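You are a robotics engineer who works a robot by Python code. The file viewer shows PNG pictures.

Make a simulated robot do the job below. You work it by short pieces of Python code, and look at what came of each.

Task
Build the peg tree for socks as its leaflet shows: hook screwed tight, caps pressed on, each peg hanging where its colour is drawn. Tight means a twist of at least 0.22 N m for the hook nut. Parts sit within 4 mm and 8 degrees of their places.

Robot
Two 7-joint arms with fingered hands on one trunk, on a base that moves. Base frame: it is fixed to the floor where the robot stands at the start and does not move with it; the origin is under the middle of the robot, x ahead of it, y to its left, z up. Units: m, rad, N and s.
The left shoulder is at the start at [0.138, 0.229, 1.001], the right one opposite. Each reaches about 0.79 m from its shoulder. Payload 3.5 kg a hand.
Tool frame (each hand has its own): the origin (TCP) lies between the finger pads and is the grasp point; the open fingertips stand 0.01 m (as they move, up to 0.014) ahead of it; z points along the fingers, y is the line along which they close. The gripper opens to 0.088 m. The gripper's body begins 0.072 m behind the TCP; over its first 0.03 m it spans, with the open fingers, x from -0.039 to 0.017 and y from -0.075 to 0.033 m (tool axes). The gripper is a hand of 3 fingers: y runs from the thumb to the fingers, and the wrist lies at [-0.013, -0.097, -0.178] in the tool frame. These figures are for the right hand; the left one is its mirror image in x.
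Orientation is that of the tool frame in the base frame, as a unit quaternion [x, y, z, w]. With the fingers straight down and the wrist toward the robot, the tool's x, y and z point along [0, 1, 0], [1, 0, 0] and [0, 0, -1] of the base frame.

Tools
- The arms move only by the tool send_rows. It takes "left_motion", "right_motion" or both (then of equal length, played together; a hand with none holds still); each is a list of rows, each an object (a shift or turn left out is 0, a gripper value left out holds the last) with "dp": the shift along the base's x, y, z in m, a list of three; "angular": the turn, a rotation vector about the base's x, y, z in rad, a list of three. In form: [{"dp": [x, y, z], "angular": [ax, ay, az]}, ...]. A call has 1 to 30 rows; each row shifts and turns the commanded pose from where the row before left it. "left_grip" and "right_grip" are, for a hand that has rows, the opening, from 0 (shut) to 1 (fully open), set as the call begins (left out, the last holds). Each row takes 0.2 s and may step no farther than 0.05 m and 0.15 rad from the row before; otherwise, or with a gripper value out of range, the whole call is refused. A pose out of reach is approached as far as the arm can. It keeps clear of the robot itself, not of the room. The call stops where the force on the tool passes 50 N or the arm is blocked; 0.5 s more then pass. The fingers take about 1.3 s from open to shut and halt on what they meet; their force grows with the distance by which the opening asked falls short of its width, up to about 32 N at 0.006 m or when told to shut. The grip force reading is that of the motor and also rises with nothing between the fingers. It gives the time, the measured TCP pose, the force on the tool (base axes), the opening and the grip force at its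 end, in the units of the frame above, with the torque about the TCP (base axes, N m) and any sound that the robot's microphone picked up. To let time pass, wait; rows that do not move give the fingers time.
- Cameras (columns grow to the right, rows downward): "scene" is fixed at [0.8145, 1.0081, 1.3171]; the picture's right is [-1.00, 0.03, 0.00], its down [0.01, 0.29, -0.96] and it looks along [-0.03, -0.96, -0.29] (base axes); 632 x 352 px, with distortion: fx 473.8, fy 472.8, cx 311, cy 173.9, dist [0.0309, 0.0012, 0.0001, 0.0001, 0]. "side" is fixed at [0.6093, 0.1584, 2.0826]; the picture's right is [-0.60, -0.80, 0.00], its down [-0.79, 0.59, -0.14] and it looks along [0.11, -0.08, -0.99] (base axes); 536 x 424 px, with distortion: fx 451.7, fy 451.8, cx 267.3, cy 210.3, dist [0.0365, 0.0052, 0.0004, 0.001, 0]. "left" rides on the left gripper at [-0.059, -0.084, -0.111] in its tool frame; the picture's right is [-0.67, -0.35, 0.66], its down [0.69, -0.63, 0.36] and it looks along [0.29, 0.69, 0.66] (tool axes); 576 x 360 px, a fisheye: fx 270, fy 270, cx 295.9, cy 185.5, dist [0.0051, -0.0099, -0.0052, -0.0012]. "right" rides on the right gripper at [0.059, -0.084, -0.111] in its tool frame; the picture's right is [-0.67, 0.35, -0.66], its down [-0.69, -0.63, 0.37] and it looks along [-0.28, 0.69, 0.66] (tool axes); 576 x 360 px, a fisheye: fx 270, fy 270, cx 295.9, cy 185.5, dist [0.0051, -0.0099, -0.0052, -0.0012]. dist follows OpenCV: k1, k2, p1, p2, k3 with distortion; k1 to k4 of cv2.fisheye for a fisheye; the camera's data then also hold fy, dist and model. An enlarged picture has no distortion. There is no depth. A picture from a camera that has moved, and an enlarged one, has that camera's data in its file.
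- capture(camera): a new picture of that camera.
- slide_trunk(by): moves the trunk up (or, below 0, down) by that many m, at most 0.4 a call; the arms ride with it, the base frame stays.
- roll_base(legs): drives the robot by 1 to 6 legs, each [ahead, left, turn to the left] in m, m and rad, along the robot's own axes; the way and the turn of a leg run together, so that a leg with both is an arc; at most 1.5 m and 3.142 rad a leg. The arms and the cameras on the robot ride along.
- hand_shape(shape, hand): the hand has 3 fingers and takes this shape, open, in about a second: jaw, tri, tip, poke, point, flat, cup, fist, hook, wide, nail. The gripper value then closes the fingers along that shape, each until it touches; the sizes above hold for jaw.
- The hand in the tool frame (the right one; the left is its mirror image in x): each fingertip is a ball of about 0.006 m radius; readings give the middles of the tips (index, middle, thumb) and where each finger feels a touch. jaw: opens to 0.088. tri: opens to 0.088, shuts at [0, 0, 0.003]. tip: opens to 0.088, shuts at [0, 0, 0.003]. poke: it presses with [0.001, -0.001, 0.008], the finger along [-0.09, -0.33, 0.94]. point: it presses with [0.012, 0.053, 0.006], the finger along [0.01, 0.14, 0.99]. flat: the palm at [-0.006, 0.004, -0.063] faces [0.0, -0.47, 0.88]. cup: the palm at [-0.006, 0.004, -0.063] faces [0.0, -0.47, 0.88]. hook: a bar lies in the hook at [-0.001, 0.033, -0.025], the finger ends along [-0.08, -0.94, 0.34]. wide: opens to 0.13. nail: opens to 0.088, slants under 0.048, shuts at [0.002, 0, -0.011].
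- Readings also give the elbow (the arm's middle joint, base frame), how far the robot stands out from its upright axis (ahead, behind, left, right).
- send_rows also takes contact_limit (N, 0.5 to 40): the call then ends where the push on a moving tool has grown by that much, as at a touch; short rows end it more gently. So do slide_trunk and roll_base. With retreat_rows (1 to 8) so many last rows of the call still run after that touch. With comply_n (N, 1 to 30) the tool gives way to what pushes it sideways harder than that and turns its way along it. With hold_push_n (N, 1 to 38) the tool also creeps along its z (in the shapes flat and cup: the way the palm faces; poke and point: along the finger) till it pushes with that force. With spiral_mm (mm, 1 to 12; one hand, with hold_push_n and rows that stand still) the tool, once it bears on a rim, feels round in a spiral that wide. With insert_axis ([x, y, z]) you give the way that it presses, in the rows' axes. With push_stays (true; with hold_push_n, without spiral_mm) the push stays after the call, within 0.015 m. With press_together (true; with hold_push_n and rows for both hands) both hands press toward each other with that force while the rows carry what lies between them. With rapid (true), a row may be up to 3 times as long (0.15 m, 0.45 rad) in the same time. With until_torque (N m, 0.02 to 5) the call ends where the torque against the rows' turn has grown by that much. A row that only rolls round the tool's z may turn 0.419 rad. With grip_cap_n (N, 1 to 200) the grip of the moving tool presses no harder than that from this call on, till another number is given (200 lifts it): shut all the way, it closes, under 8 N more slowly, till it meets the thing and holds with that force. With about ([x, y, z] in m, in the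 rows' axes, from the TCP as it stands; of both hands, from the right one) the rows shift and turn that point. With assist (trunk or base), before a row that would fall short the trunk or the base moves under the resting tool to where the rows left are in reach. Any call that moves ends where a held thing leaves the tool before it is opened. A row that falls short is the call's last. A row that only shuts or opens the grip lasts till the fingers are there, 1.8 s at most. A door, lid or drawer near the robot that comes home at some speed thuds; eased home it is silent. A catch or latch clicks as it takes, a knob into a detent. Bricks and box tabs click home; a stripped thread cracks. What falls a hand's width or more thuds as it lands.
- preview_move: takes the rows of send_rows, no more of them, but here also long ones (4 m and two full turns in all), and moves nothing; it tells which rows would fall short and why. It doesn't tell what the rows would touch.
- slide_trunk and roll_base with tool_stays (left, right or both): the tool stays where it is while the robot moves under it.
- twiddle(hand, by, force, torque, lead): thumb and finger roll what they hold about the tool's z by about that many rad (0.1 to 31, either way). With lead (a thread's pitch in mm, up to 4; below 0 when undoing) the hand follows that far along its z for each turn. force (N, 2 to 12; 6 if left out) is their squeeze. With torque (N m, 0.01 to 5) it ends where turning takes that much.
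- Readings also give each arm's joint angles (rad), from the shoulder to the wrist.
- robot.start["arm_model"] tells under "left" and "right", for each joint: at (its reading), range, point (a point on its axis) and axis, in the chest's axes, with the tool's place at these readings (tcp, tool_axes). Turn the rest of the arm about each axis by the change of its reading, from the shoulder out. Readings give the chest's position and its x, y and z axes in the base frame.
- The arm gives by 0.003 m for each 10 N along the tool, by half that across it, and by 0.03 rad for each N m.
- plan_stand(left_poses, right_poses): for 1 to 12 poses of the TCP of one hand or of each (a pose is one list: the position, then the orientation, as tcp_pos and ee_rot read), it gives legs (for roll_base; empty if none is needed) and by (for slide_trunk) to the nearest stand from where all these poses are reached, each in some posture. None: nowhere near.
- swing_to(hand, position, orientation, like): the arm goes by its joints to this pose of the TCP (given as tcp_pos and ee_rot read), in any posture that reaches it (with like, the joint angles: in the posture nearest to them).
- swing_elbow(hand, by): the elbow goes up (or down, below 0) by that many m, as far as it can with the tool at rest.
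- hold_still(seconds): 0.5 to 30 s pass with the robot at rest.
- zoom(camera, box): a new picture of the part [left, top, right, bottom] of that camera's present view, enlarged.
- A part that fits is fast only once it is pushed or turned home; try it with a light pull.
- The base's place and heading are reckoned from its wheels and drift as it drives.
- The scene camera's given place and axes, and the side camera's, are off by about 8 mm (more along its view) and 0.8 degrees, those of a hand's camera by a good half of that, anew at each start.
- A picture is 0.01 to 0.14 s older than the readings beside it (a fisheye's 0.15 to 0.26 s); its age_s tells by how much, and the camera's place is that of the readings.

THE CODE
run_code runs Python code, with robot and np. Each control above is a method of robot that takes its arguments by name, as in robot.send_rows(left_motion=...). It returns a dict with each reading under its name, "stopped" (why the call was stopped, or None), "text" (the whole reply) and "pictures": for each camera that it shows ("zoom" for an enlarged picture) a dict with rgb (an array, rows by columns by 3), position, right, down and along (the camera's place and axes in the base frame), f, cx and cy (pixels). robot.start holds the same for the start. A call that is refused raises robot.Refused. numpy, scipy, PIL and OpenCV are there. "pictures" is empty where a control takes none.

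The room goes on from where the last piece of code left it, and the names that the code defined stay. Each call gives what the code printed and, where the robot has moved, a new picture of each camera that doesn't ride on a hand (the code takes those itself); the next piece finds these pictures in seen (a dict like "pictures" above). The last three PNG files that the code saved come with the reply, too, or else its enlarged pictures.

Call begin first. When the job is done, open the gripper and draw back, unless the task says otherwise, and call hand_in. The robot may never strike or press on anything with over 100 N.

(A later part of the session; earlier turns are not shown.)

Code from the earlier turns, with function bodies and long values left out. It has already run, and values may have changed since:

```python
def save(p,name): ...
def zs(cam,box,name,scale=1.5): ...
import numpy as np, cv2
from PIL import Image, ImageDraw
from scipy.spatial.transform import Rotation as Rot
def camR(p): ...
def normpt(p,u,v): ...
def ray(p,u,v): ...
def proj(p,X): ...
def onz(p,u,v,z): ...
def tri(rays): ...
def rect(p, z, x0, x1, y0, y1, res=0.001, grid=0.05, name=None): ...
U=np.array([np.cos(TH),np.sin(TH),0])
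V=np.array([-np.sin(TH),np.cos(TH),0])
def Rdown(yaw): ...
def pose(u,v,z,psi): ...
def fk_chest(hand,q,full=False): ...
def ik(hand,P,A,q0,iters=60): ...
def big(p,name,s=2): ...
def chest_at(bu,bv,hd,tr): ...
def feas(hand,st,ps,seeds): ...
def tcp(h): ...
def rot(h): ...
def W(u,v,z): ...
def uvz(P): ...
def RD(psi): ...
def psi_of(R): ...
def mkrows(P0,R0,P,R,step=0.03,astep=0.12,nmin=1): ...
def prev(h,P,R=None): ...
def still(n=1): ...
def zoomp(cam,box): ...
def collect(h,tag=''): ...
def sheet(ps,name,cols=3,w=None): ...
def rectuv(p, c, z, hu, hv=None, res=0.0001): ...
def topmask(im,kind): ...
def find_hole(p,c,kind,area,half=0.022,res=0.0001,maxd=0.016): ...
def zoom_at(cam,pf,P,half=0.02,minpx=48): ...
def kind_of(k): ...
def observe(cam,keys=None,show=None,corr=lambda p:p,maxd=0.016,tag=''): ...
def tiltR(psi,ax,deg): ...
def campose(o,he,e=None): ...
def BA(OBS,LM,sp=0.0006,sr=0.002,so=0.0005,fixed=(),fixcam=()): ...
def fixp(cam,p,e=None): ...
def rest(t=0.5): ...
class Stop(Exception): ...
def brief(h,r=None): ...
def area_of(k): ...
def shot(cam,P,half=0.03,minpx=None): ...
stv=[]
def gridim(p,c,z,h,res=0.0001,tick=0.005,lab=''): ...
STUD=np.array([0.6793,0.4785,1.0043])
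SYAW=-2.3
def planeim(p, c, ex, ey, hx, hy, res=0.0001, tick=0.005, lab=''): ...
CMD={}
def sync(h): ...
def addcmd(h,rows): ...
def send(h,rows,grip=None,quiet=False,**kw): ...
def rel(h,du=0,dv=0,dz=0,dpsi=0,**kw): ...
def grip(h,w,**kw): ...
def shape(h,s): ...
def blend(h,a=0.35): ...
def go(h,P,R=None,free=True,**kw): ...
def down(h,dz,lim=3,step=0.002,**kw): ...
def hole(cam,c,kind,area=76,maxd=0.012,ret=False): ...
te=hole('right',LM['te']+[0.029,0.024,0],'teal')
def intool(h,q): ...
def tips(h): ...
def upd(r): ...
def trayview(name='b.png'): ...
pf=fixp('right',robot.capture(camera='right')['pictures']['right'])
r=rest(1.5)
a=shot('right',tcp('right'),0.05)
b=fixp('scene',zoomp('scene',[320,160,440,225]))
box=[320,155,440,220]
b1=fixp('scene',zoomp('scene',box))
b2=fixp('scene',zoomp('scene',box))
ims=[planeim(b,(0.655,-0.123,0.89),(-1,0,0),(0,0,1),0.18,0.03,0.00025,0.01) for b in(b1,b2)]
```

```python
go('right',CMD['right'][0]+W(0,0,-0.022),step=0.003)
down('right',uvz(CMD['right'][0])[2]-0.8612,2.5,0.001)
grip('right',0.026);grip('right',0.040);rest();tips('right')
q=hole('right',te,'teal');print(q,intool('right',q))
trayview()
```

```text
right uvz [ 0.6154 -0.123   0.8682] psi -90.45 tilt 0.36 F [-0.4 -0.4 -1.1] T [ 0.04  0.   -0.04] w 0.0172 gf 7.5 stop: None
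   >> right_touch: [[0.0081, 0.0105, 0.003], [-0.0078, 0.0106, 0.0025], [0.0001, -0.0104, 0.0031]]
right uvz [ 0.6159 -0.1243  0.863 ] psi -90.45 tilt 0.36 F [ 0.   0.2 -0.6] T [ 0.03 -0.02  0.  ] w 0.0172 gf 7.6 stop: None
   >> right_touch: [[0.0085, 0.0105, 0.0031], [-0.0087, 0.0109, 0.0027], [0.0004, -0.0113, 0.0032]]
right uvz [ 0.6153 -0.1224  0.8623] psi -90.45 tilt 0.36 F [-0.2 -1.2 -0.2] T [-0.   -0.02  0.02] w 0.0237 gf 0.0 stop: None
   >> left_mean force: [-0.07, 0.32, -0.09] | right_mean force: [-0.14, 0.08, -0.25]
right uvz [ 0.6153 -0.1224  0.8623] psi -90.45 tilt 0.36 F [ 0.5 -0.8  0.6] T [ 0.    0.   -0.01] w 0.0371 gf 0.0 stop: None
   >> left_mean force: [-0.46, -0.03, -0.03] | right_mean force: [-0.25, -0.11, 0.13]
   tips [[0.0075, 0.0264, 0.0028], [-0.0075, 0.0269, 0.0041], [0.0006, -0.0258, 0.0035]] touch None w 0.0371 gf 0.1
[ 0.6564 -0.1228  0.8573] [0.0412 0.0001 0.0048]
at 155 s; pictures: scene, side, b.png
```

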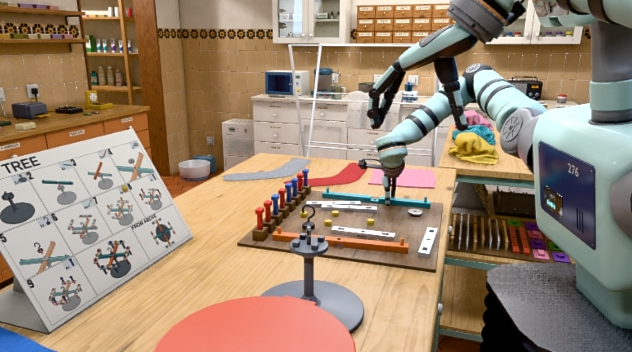

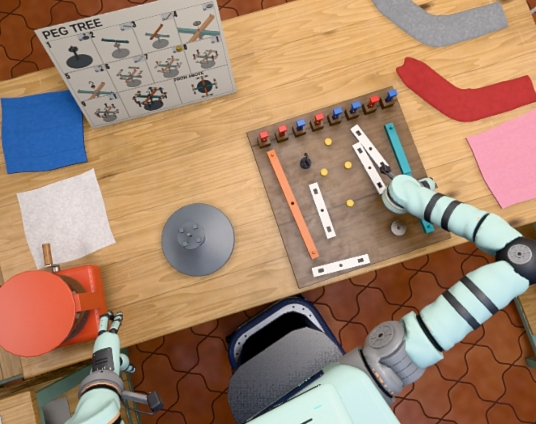

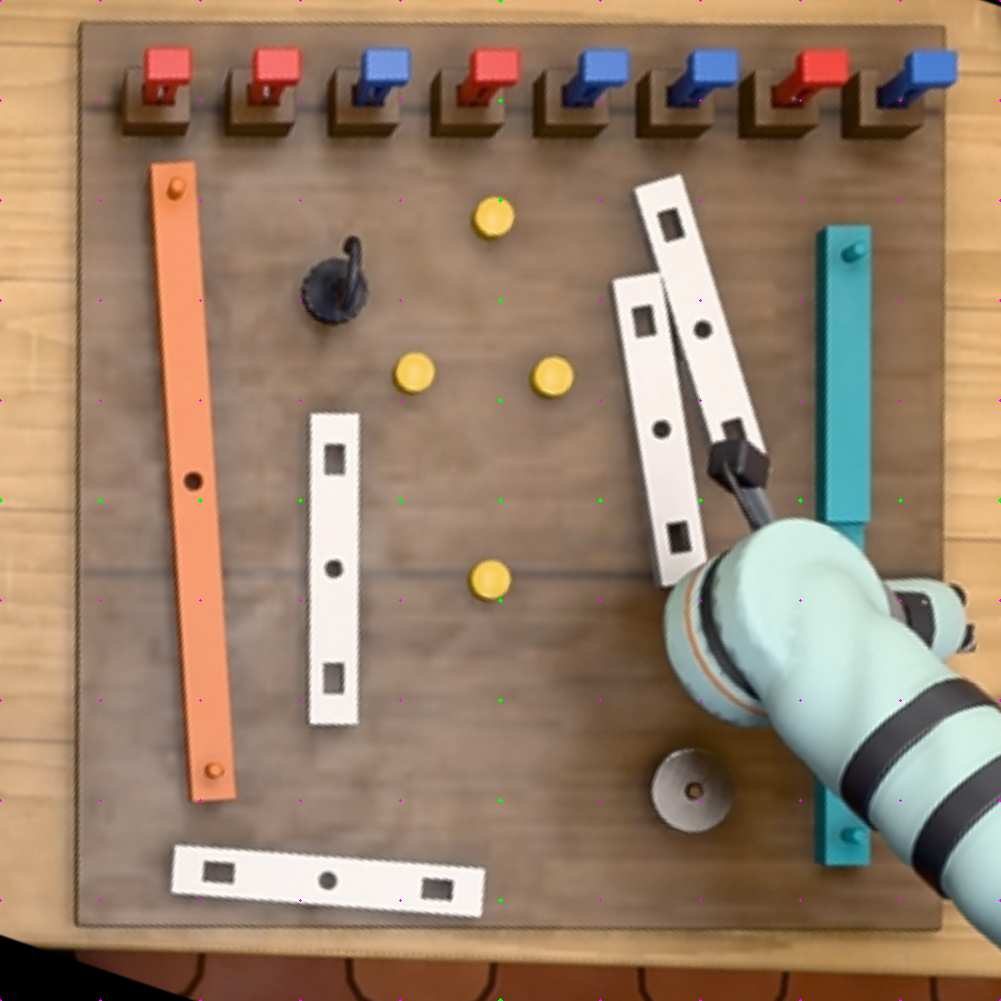

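```python
rel('right',du=0.0172,dz=0.001,step=0.006,pad=2)
q=hole('right',te,'teal');print(q,intool('right',q))
send('right',still(1),grip=0,grip_cap_n=8,quiet=True);rest();tips('right')
send('right',still(3),grip=0,grip_cap_n=12,quiet=True);rest();tips('right')
rel('right',dz=0.03,step=0.004);rest(0.5)
b1=fixp('scene',zoomp('scene',box));rest(4);b2=fixp('scene',zoomp('scene',box));tips('right')
ims=[planeim(b,(0.655,-0.123,0.89),(-1,0,0),(0,0,1),0.18,0.03,0.00025,0.01) for b in(b1,b2)]
sheet(ims,'a.png',1)
```

```text
right uvz [ 0.6327 -0.1245  0.8647] psi -90.45 tilt 0.36 F [ 0.6 -0.1 -0.6] T [0.01 0.   0.04] w 0.0371 gf 0.0 stop: None
   >> left_mean force: [-0.16, 0.02, -0.3] | right_mean force: [0.11, -0.28, 0.0]
[ 0.6559 -0.1219  0.8573] [ 0.0232 -0.0028  0.0073]
   tips [[0.0075, 0.0146, 0.0025], [-0.0083, 0.0148, 0.0038], [-0.0001, -0.0152, 0.0033]] touch [[0.0064, 0.0108, 0.0032], [-0.0083, 0.0114, 0.0037], [0.0004, -0.0111, 0.0036]] w 0.0169 gf 7.8
   tips [[0.0075, 0.0146, 0.0025], [-0.007, 0.015, 0.0034], [-0.0001, -0.0152, 0.0033]] touch [[0.0069, 0.0105, 0.0032], [-0.0072, 0.0113, 0.0043], [-0.0002, -0.0108, 0.0032]] w 0.0144 gf 12.2
right uvz [ 0.6332 -0.1227  0.8931] psi -90.45 tilt 0.36 F [-0.9  0.3 -0.8] T [-0.02  0.02  0.02] w 0.014 gf 12.4 stop: None
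   >> right_touch: [[0.0066, 0.0117, 0.0033], [-0.0072, 0.0103, 0.0032], [-0.0004, -0.0116, 0.0031]]
   tips [[0.0083, 0.0134, 0.0019], [-0.0061, 0.0138, 0.0035], [0.0007, -0.0149, 0.0029]] touch [[0.008, 0.0106, 0.003], [-0.0052, 0.0119, 0.0032], [0.0008, -0.011, 0.0033]] w 0.0143 gf 11.8
at 165 s; pictures: scene, side, a.png
```

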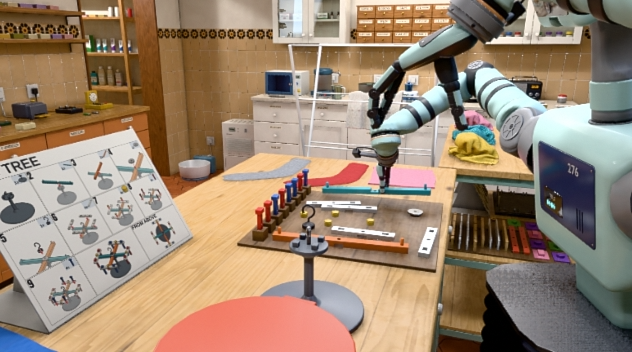

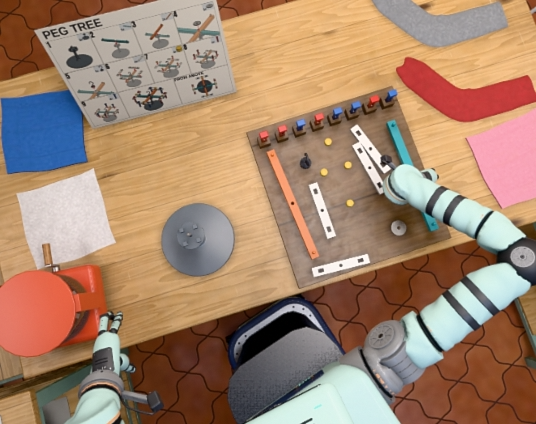

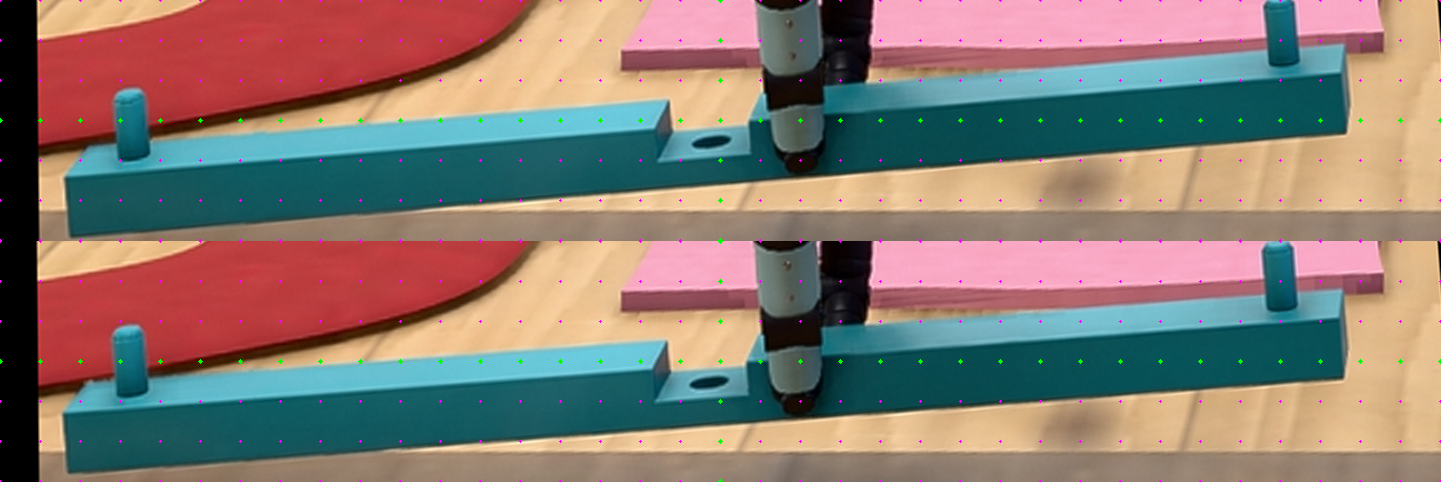

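```python
send('right',still(2),grip=0,grip_cap_n=10,quiet=True);rest()
g=np.array([0.656,-0.123,0.885])
qr,A,pr_=hole('right',g,'teal',ret=True)
ps_=shot('scene',W(*g));planeim(ps_,g,(-1,0,0),(0,0,1),0.03,0.02,0.0001,0.005).save('a.png')
o1=pr_['position'];d1=W(*qr)-o1;d1/=np.linalg.norm(d1)
print(qr,A)
for z in(0.883,0.884,0.885,0.886,0.887):
    X=o1+d1*(z-o1[2])/d1[2];os=ps_['position'];dd=X-os;Y=os+dd*((g[1]-os@V)/(dd@V))
    print(z,uvz(X),'in scene plane px',(g[0]-uvz(Y)[0])*1e4+300,(g[2]-Y[2])*1e4+200,intool('right',uvz(X)))
trayview()
```

```text
[ 0.6579 -0.1233  0.885 ] 78.46500000000002
0.883 [ 0.6573 -0.1248  0.883 ] in scene plane px 289.96923767586975 213.99198969952553 [0.0239 0.002  0.0098]
0.884 [ 0.6576 -0.1241  0.884 ] in scene plane px 285.627227621815 206.4421532121861 [0.0242 0.0013 0.0088]
0.885 [ 0.6579 -0.1233  0.885 ] in scene plane px 281.2803074829759 198.88377912663495 [0.0245 0.0005 0.0078]
0.886 [ 0.6582 -0.1226  0.886 ] in scene plane px 276.9284689259119 191.3168529527896 [ 0.0249 -0.0002  0.0068]
0.887 [ 0.6586 -0.1218  0.887 ] in scene plane px 272.57170359832526 183.74136016776603 [ 0.0252 -0.001   0.0058]
at 166 s; pictures: scene, side, a.png, b.png
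```

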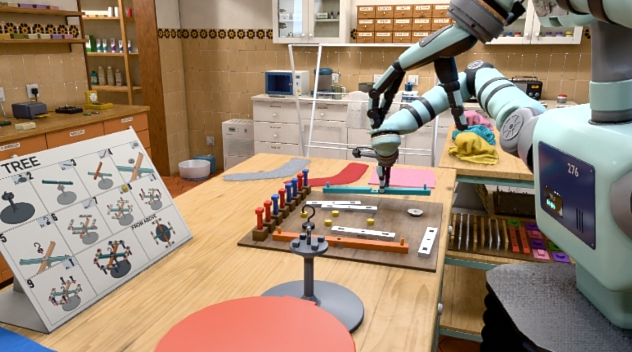

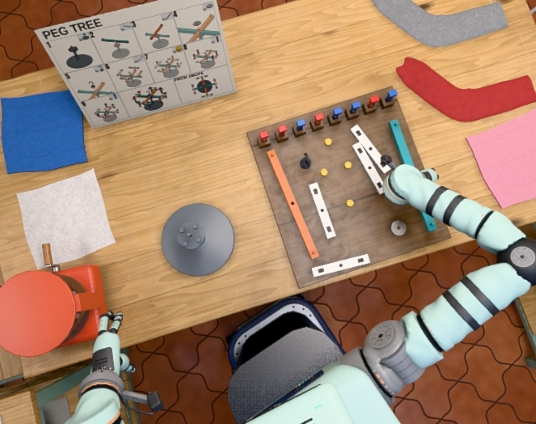

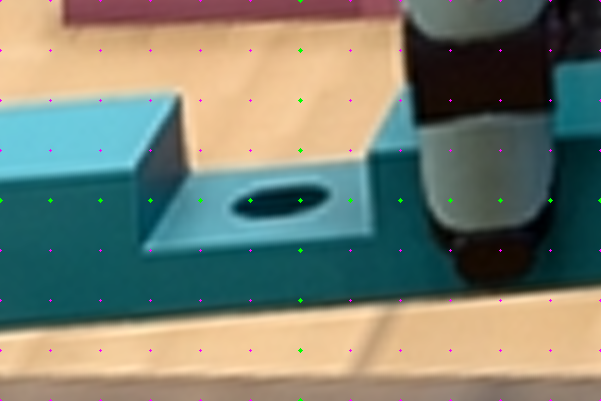

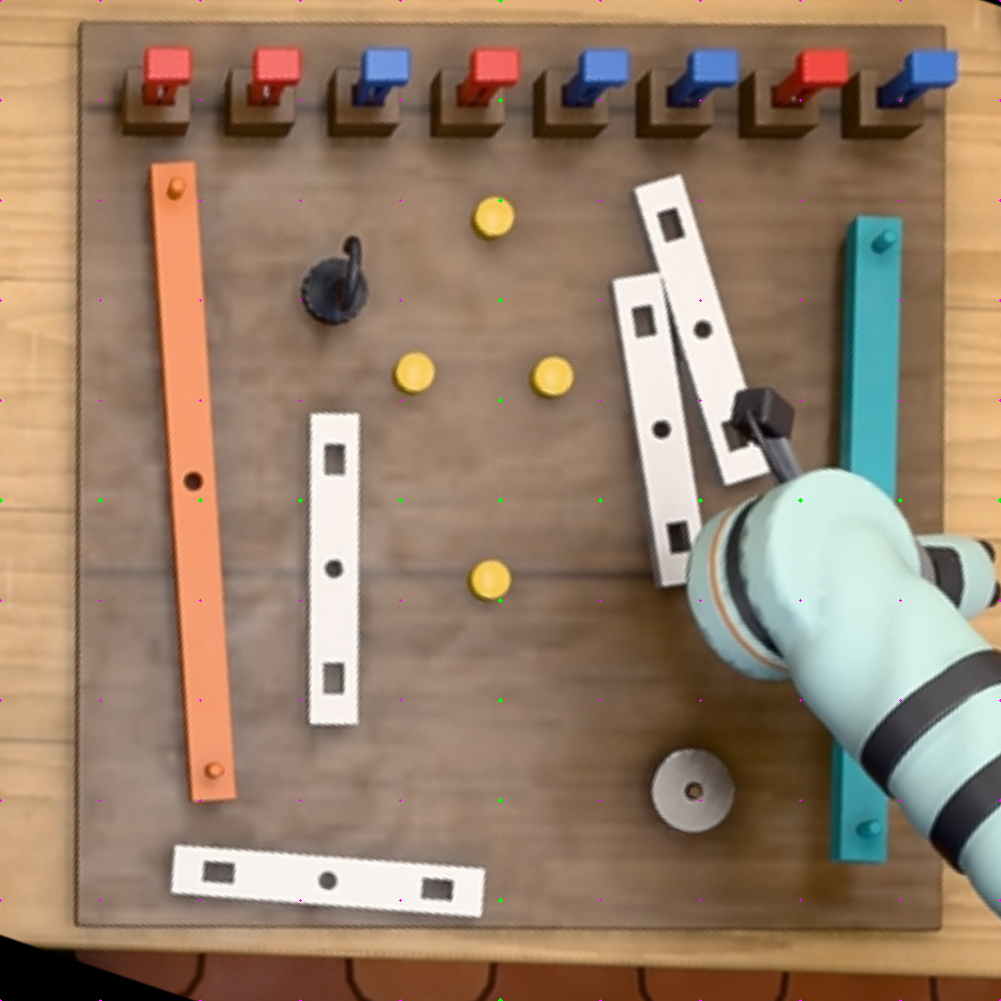

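```python
HT=np.array([0.0245,0.0005,0.0078])
go('right',W(0.633,-0.123,1.0),step=0.015,quiet=True)
go('right',W(0.66,0.08,1.06),RD(-60),step=0.02,astep=0.05,quiet=True)
go('right',W(0.68,0.25,1.08),RD(0),step=0.02,astep=0.05)
R=Rot.from_rotvec(np.radians(4.5)*U)*RD(0)
go('right',W(STUD[0],STUD[1],1.062)-R.apply(HT),R,step=0.02);rest(1.0);tips('right')
pf=fixp('right',robot.capture(camera='right')['pictures']['right']);big(pf,'a.png')
A_=fixp('side',zoomp('side',[110,170,270,300]));B_=fixp('scene',zoomp('scene',[250,160,380,260]))
big(A_,'b.png');big(B_,'c.png')
```

```text
right uvz [0.678  0.251  1.0784] psi 0.07 tilt 0.41 F [ 0.8 -0.6 -1. ] T [-0.03  0.01 -0.03] w 0.0154 gf 10.1 stop: None
   >> right_touch: [[0.0071, 0.0103, 0.0026], [-0.0072, 0.0102, 0.0029], [0.0, -0.0122, 0.0025]]
right uvz [0.6795 0.4541 1.0665] psi -0.03 tilt 4.45 F [-0.7  0.5 -1.1] T [-0.04  0.02 -0.04] w 0.0154 gf 9.9 stop: None
   >> right_touch: [[0.0066, 0.0116, 0.0039], [-0.007, 0.0095, 0.0025], [-0.0003, -0.0127, 0.003]]
   tips [[0.0073, 0.014, 0.0034], [-0.0072, 0.0143, 0.0032], [-0.0008, -0.0162, 0.0031]] touch [[0.0074, 0.0105, 0.0032], [-0.0072, 0.0108, 0.0034], [-0.0002, -0.0119, 0.0035]] w 0.0154 gf 10.2
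at 180 s; pictures: scene, side, a.png, b.png, c.png
```

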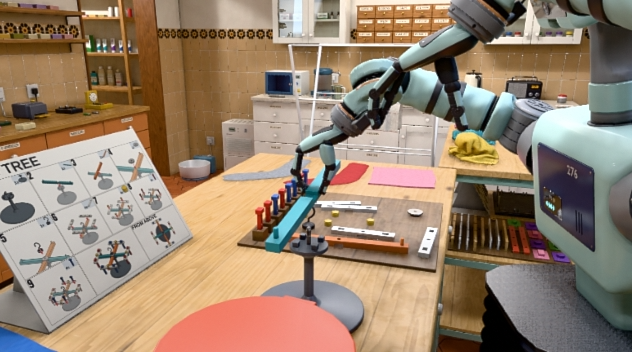

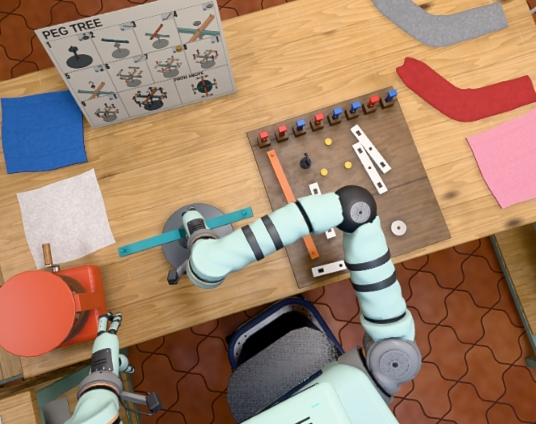

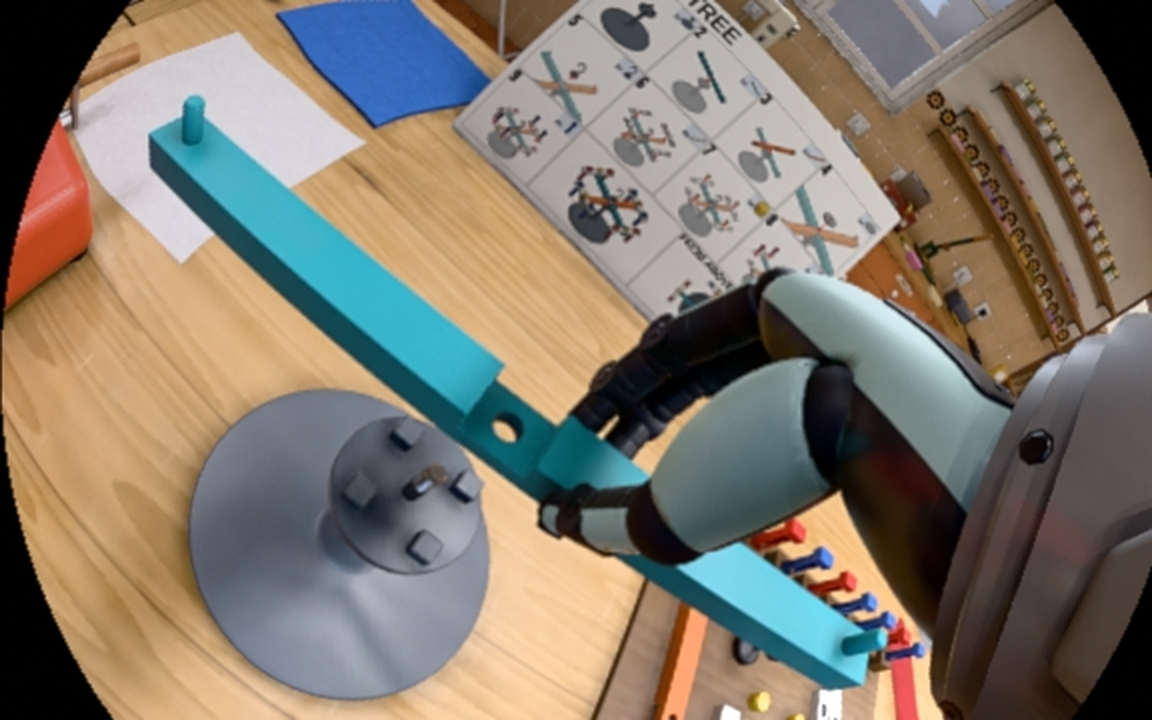

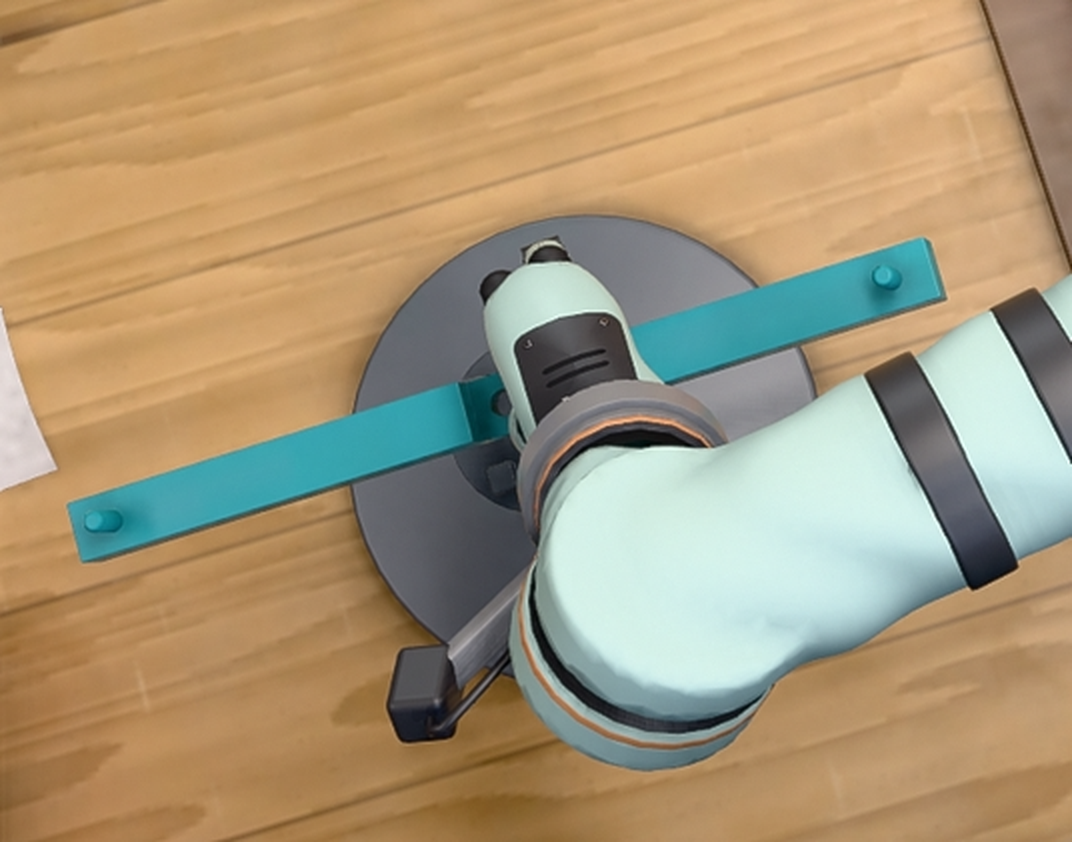

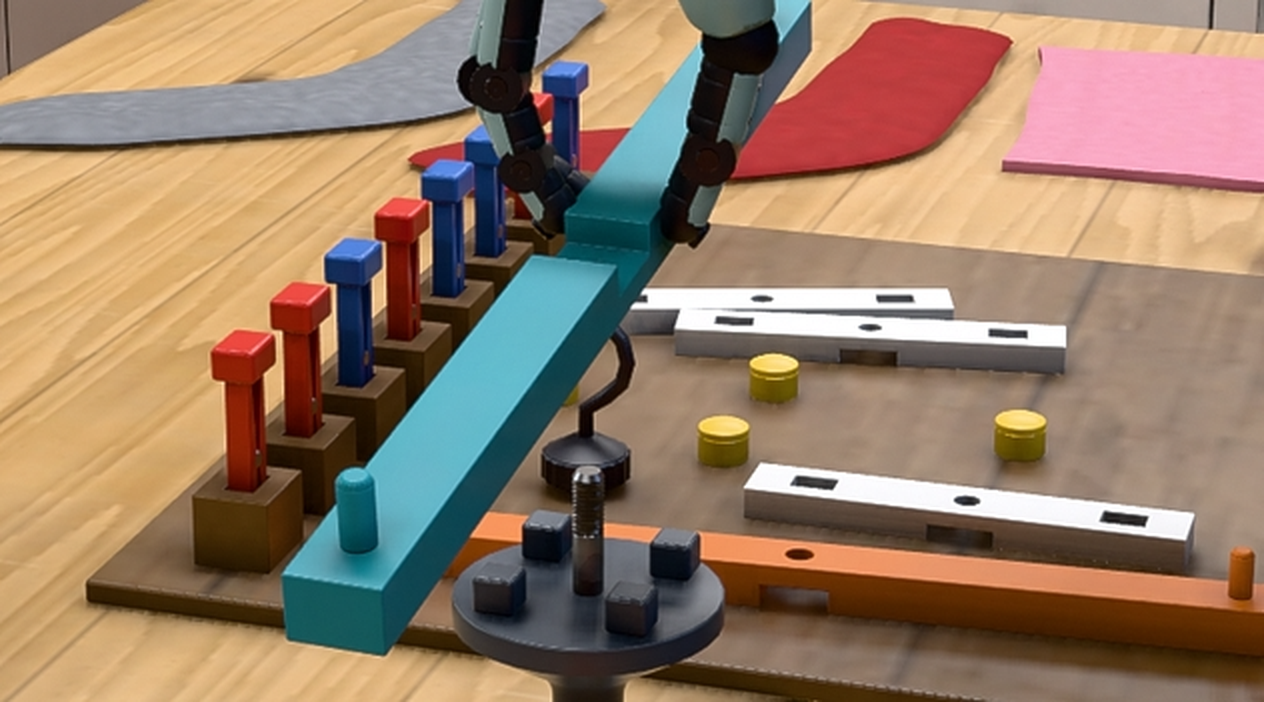

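```python
def r2(p,u,v,s=2): return ray(p,(u+.5)/s-.5,(v+.5)/s-.5)
F_,e=tri([r2(A_,97,521),r2(B_,355,475),r2(pf,195,102)]);print(uvz(F_),e)
N_,e=tri([r2(A_,884,274),r2(pf,881,638)]);print(uvz(N_),e)
d=uvz(F_-N_);print(np.linalg.norm(d),'pitch',np.degrees(np.arcsin(d[2]/np.linalg.norm(d))),'yaw',np.degrees(np.arctan2(-d[0],d[1])))
```

```text
[0.684  0.6231 1.0606] [0.0013962359812325683, 0.0009239790204121425, 0.001639000944497574]
[0.6739 0.3374 1.099 ] [0.0007554120305549049, 0.0007554120305548263]
0.28841627709828077 pitch -7.647443926362549 yaw -2.0312724823128523
at 180 s; pictures: none, as the robot has not moved
```

```python
HT=np.array([0.024,0.0005,0.0105])
R=Rot.from_rotvec(np.radians(12)*U)*RD(-0.3)
go('right',W(STUD[0],STUD[1],1.028)-R.apply(HT),R,step=0.006,astep=0.03);rest(0.8)
def stand_overlay(p,z=0.982,h=0.04,res=0.000125):
    im,f=rectuv(p,STUD[:2],z,h,res=res);im=np.ascontiguousarray(im);a=np.radians(SYAW)
    Rm=np.array([[np.cos(a),-np.sin(a)],[np.sin(a),np.cos(a)]])
    for su in(-1,1):
        for sv in(-1,1):
            pts=[Rm@np.array([su*0.017+x*0.005,sv*0.017+y*0.005]) for x,y in((-1,-1),(-1,1),(1,1),(1,-1))]
            cv2.polylines(im,[np.int32([[(h-q[1])/res*16,(h-q[0])/res*16] for q in pts])],True,(0,255,0),1,cv2.LINE_AA,4)
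    return Image.fromarray(im)
pz=shot('right',W(STUD[0],STUD[1],1.0),0.04)
pf=fixp('right',robot.capture(camera='right')['pictures']['right'])
A_=fixp('side',zoomp('side',[110,170,270,300]));B_=fixp('scene',zoomp('scene',[250,180,380,280]))
sheet([stand_overlay(pz),gridim(pz,STUD[:2],1.028,0.02,0.0000625,0.002)],'a.png',2)
sheet([Image.fromarray(A_['rgb']).resize((1072,842)),Image.fromarray(pf['rgb']).resize((1152,720))],'b.png',1);big(B_,'c.png')
```

```text
right uvz [0.6783 0.4528 1.0323] psi -0.28 tilt 11.78 F [ 0.4 -0.1 -0.3] T [-0.01  0.02 -0.01] w 0.0154 gf 9.9 stop: None
   >> right_touch: [[0.006, 0.0107, 0.0038], [-0.0074, 0.0102, 0.0035], [-0.0006, -0.0122, 0.0025]]
at 182 s; pictures: scene, side, a.png, b.png, c.png
```

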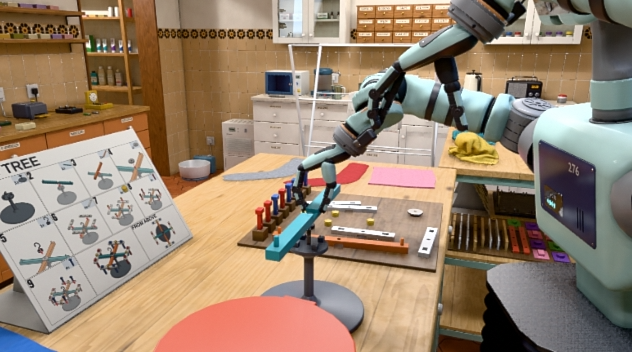

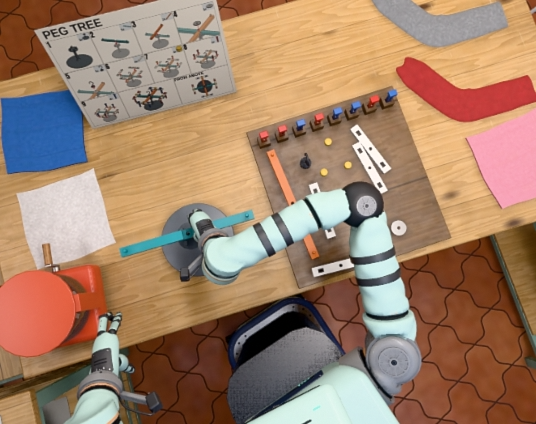

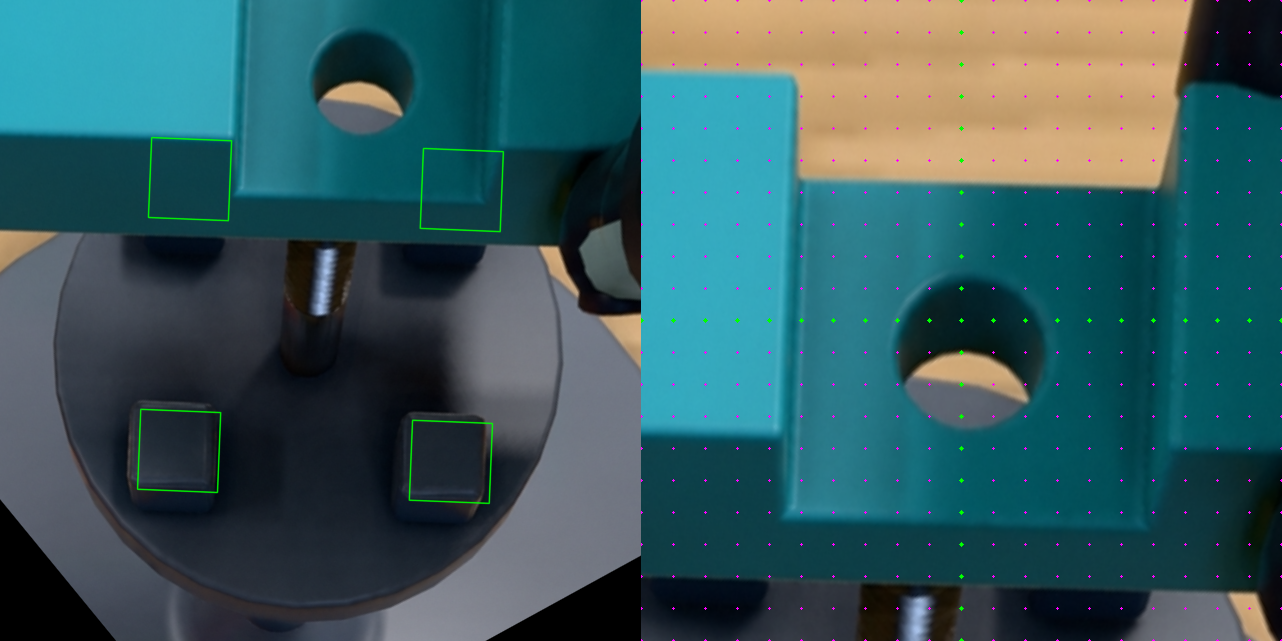

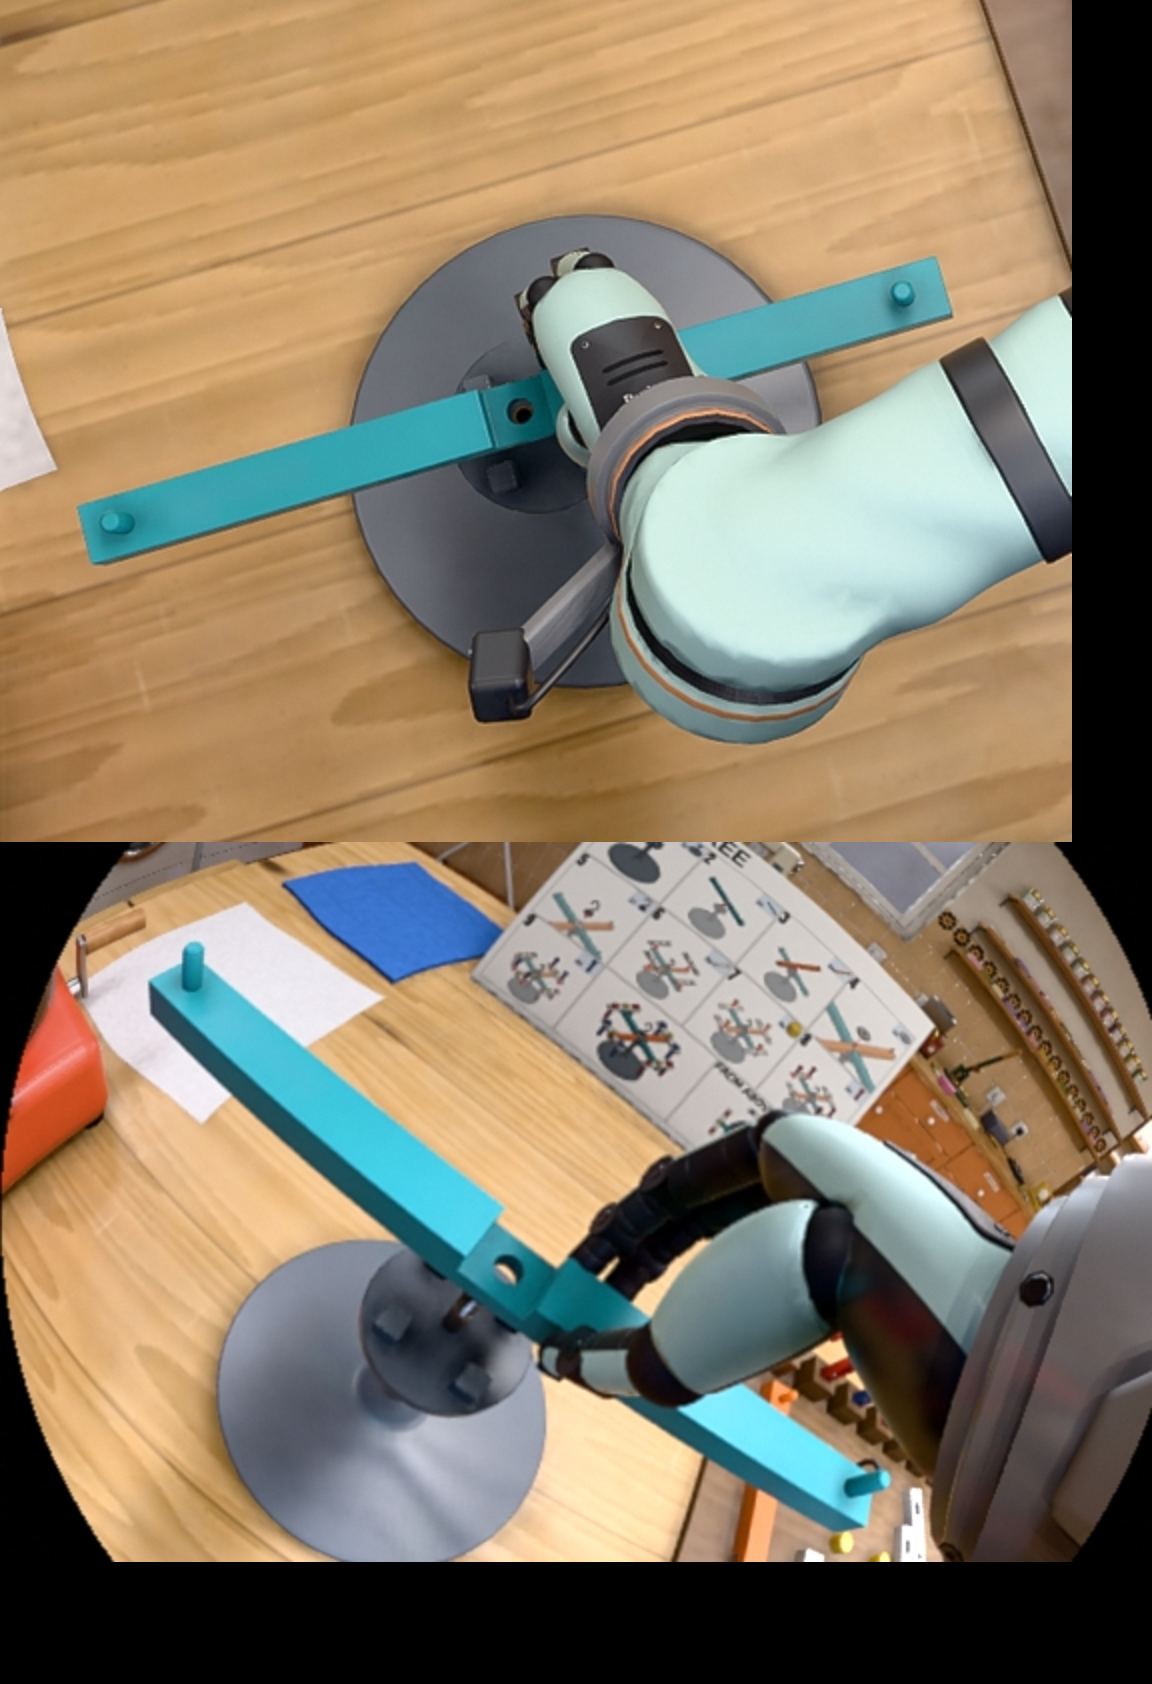

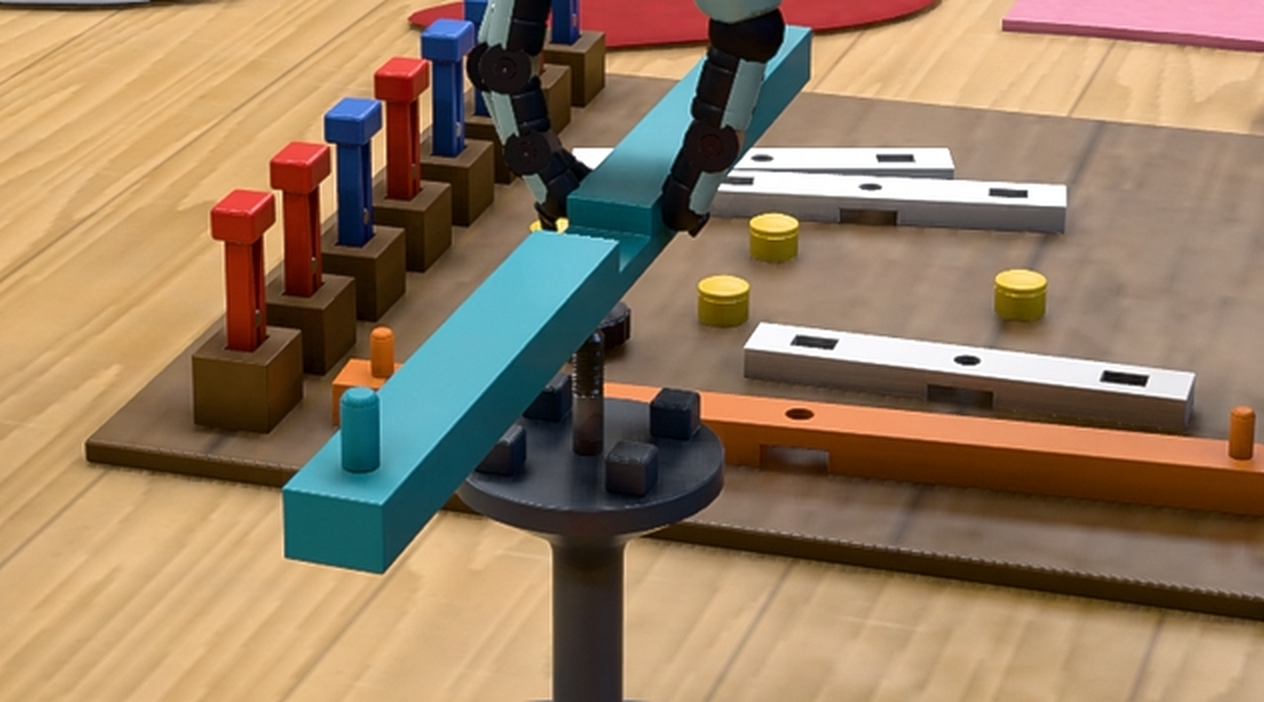

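```python
def pitchyaw(F_,N_):
    d=uvz(F_-N_);print('len %.4f pitch %.2f yaw(v-axis) %.2f'%(np.linalg.norm(d),np.degrees(np.arcsin(d[2]/np.linalg.norm(d))),np.degrees(np.arctan2(-d[0],d[1]))),'mid',uvz((F_+N_)/2))
F_,e=tri([r2(A_,112,522),r2(B_,360,396)]);print(uvz(F_),e)
N_,e=tri([r2(A_,902,290),r2(pf,883,1478-842)]);print(uvz(N_),e);pitchyaw(F_,N_)
pS=shot('side',W(*STUD))
ims=[gridim(pS,STUD[:2],1.028,0.015,0.00005,0.002),gridim(stv[3],STUD[:2],1.0043,0.015,0.00005,0.002)]
sheet(ims,'a.png',2)
o1=pz['position'];X=W(STUD[0]-0.0019,STUD[1]-0.0005,1.028);sh=W(-0.0009,-0.0009,0)
print(uvz(tri([(o1+sh,(X-o1)/np.linalg.norm(X-o1)),r2(A_,519,410)])[0])-STUD)
```

```text
[0.6838 0.6211 1.0454] [0.00013093771547568038, 0.0001309377154756353]
[0.6736 0.3331 1.0504] [0.0008642478845723092, 0.0008642478845723694]
len 0.2882 pitch -1.00 yaw(v-axis) -2.05 mid [0.6787 0.4771 1.0479]
[-0.0005 -0.0016  0.0205]
at 182 s; pictures: a.png
```

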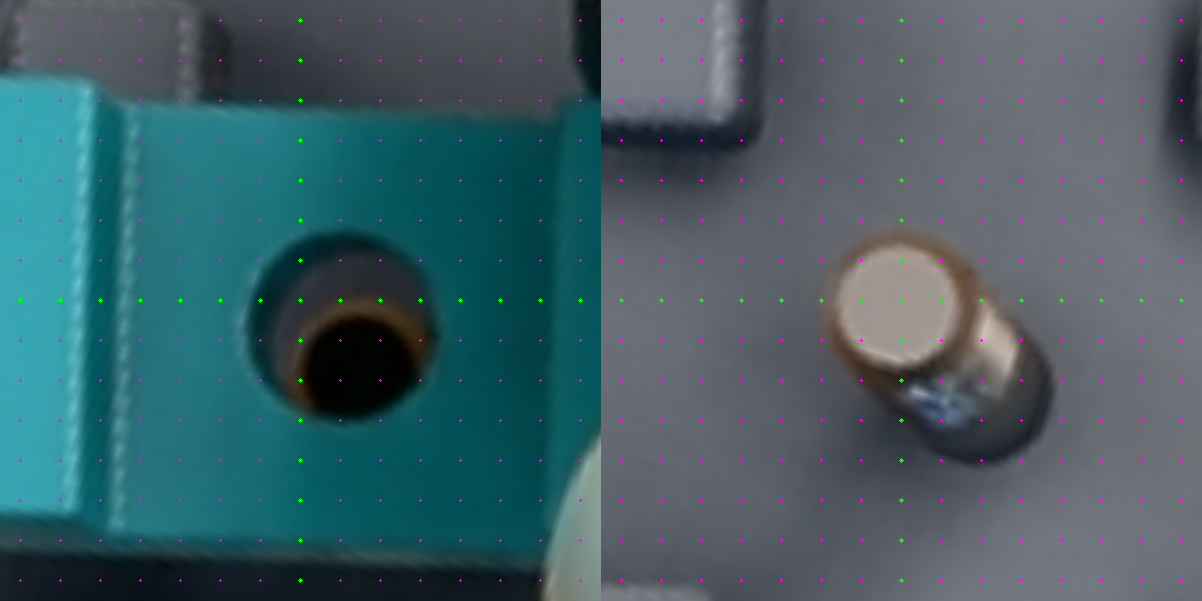

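```python
rel('right',du=0.0006,dv=0.0016,dz=-0.008,step=0.003,pad=3)
pS=shot('side',W(*STUD));pz=shot('right',W(STUD[0],STUD[1],1.0),0.04)
sheet([gridim(pS,STUD[:2],1.0163,0.015,0.00005,0.002),gridim(pz,STUD[:2],1.0163,0.015,0.00005,0.002),stand_overlay(pz)],'a.png',3)
```

```text
right uvz [0.6791 0.4531 1.0234] psi -0.28 tilt 11.78 F [ 0.7 -0.2 -0.5] T [-0.06  0.   -0.03] w 0.0154 gf 10.3 stop: None
   >> left_mean force: [-0.31, -0.25, -0.16] | right_mean force: [0.05, 0.03, -1.42] | right_touch: [[0.0072, 0.0109, 0.0025], [-0.0069, 0.0102, 0.0026], [-0.0004, -0.0119, 0.0025]]
at 184 s; pictures: scene, side, a.png
```

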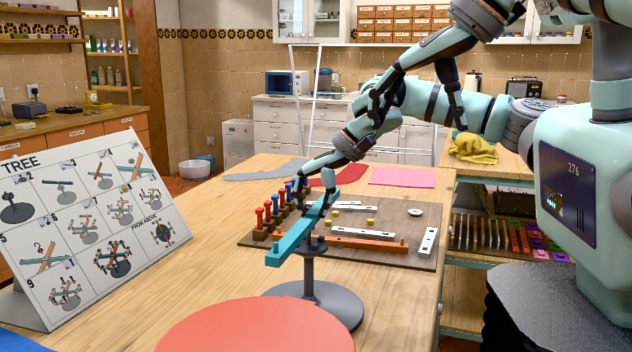

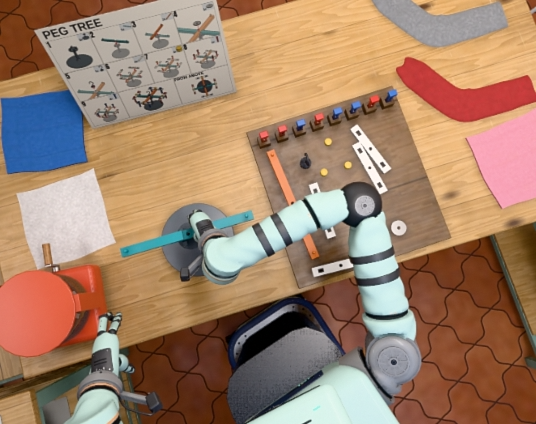

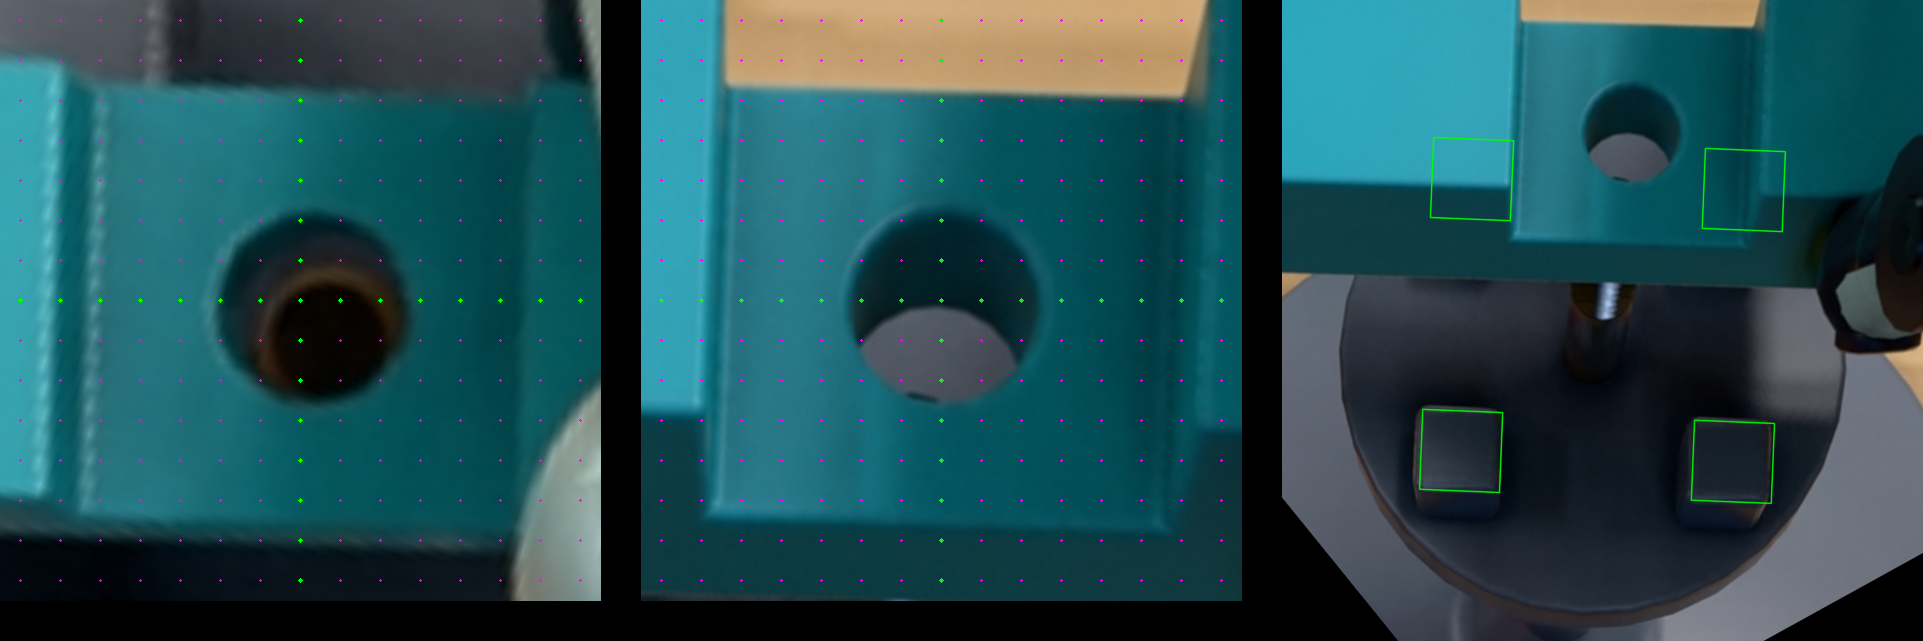

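```python
rel('right',du=0.0002,dv=0.0005,dz=-0.001,quiet=True)
down('right',0.022,2.5,0.0015);rest()
pS=shot('side',W(*STUD));pz=shot('right',W(STUD[0],STUD[1],0.99),0.04);pC=shot('scene',W(*STUD))
sheet([gridim(pS,STUD[:2],0.993,0.04,0.000125,0.005),stand_overlay(pz),pC],'a.png',3)
```

```text
right uvz [0.6791 0.4533 1.0013] psi -0.21 tilt 11.79 F [-0.6  0.6 -1.3] T [ 0.01 -0.02  0.  ] w 0.0154 gf 9.9 stop: None
   >> right_touch: [[0.007, 0.0108, 0.0039], [-0.0071, 0.0098, 0.0028], [0.0004, -0.0123, 0.0028]]
at 188 s; pictures: scene, side, a.png
```

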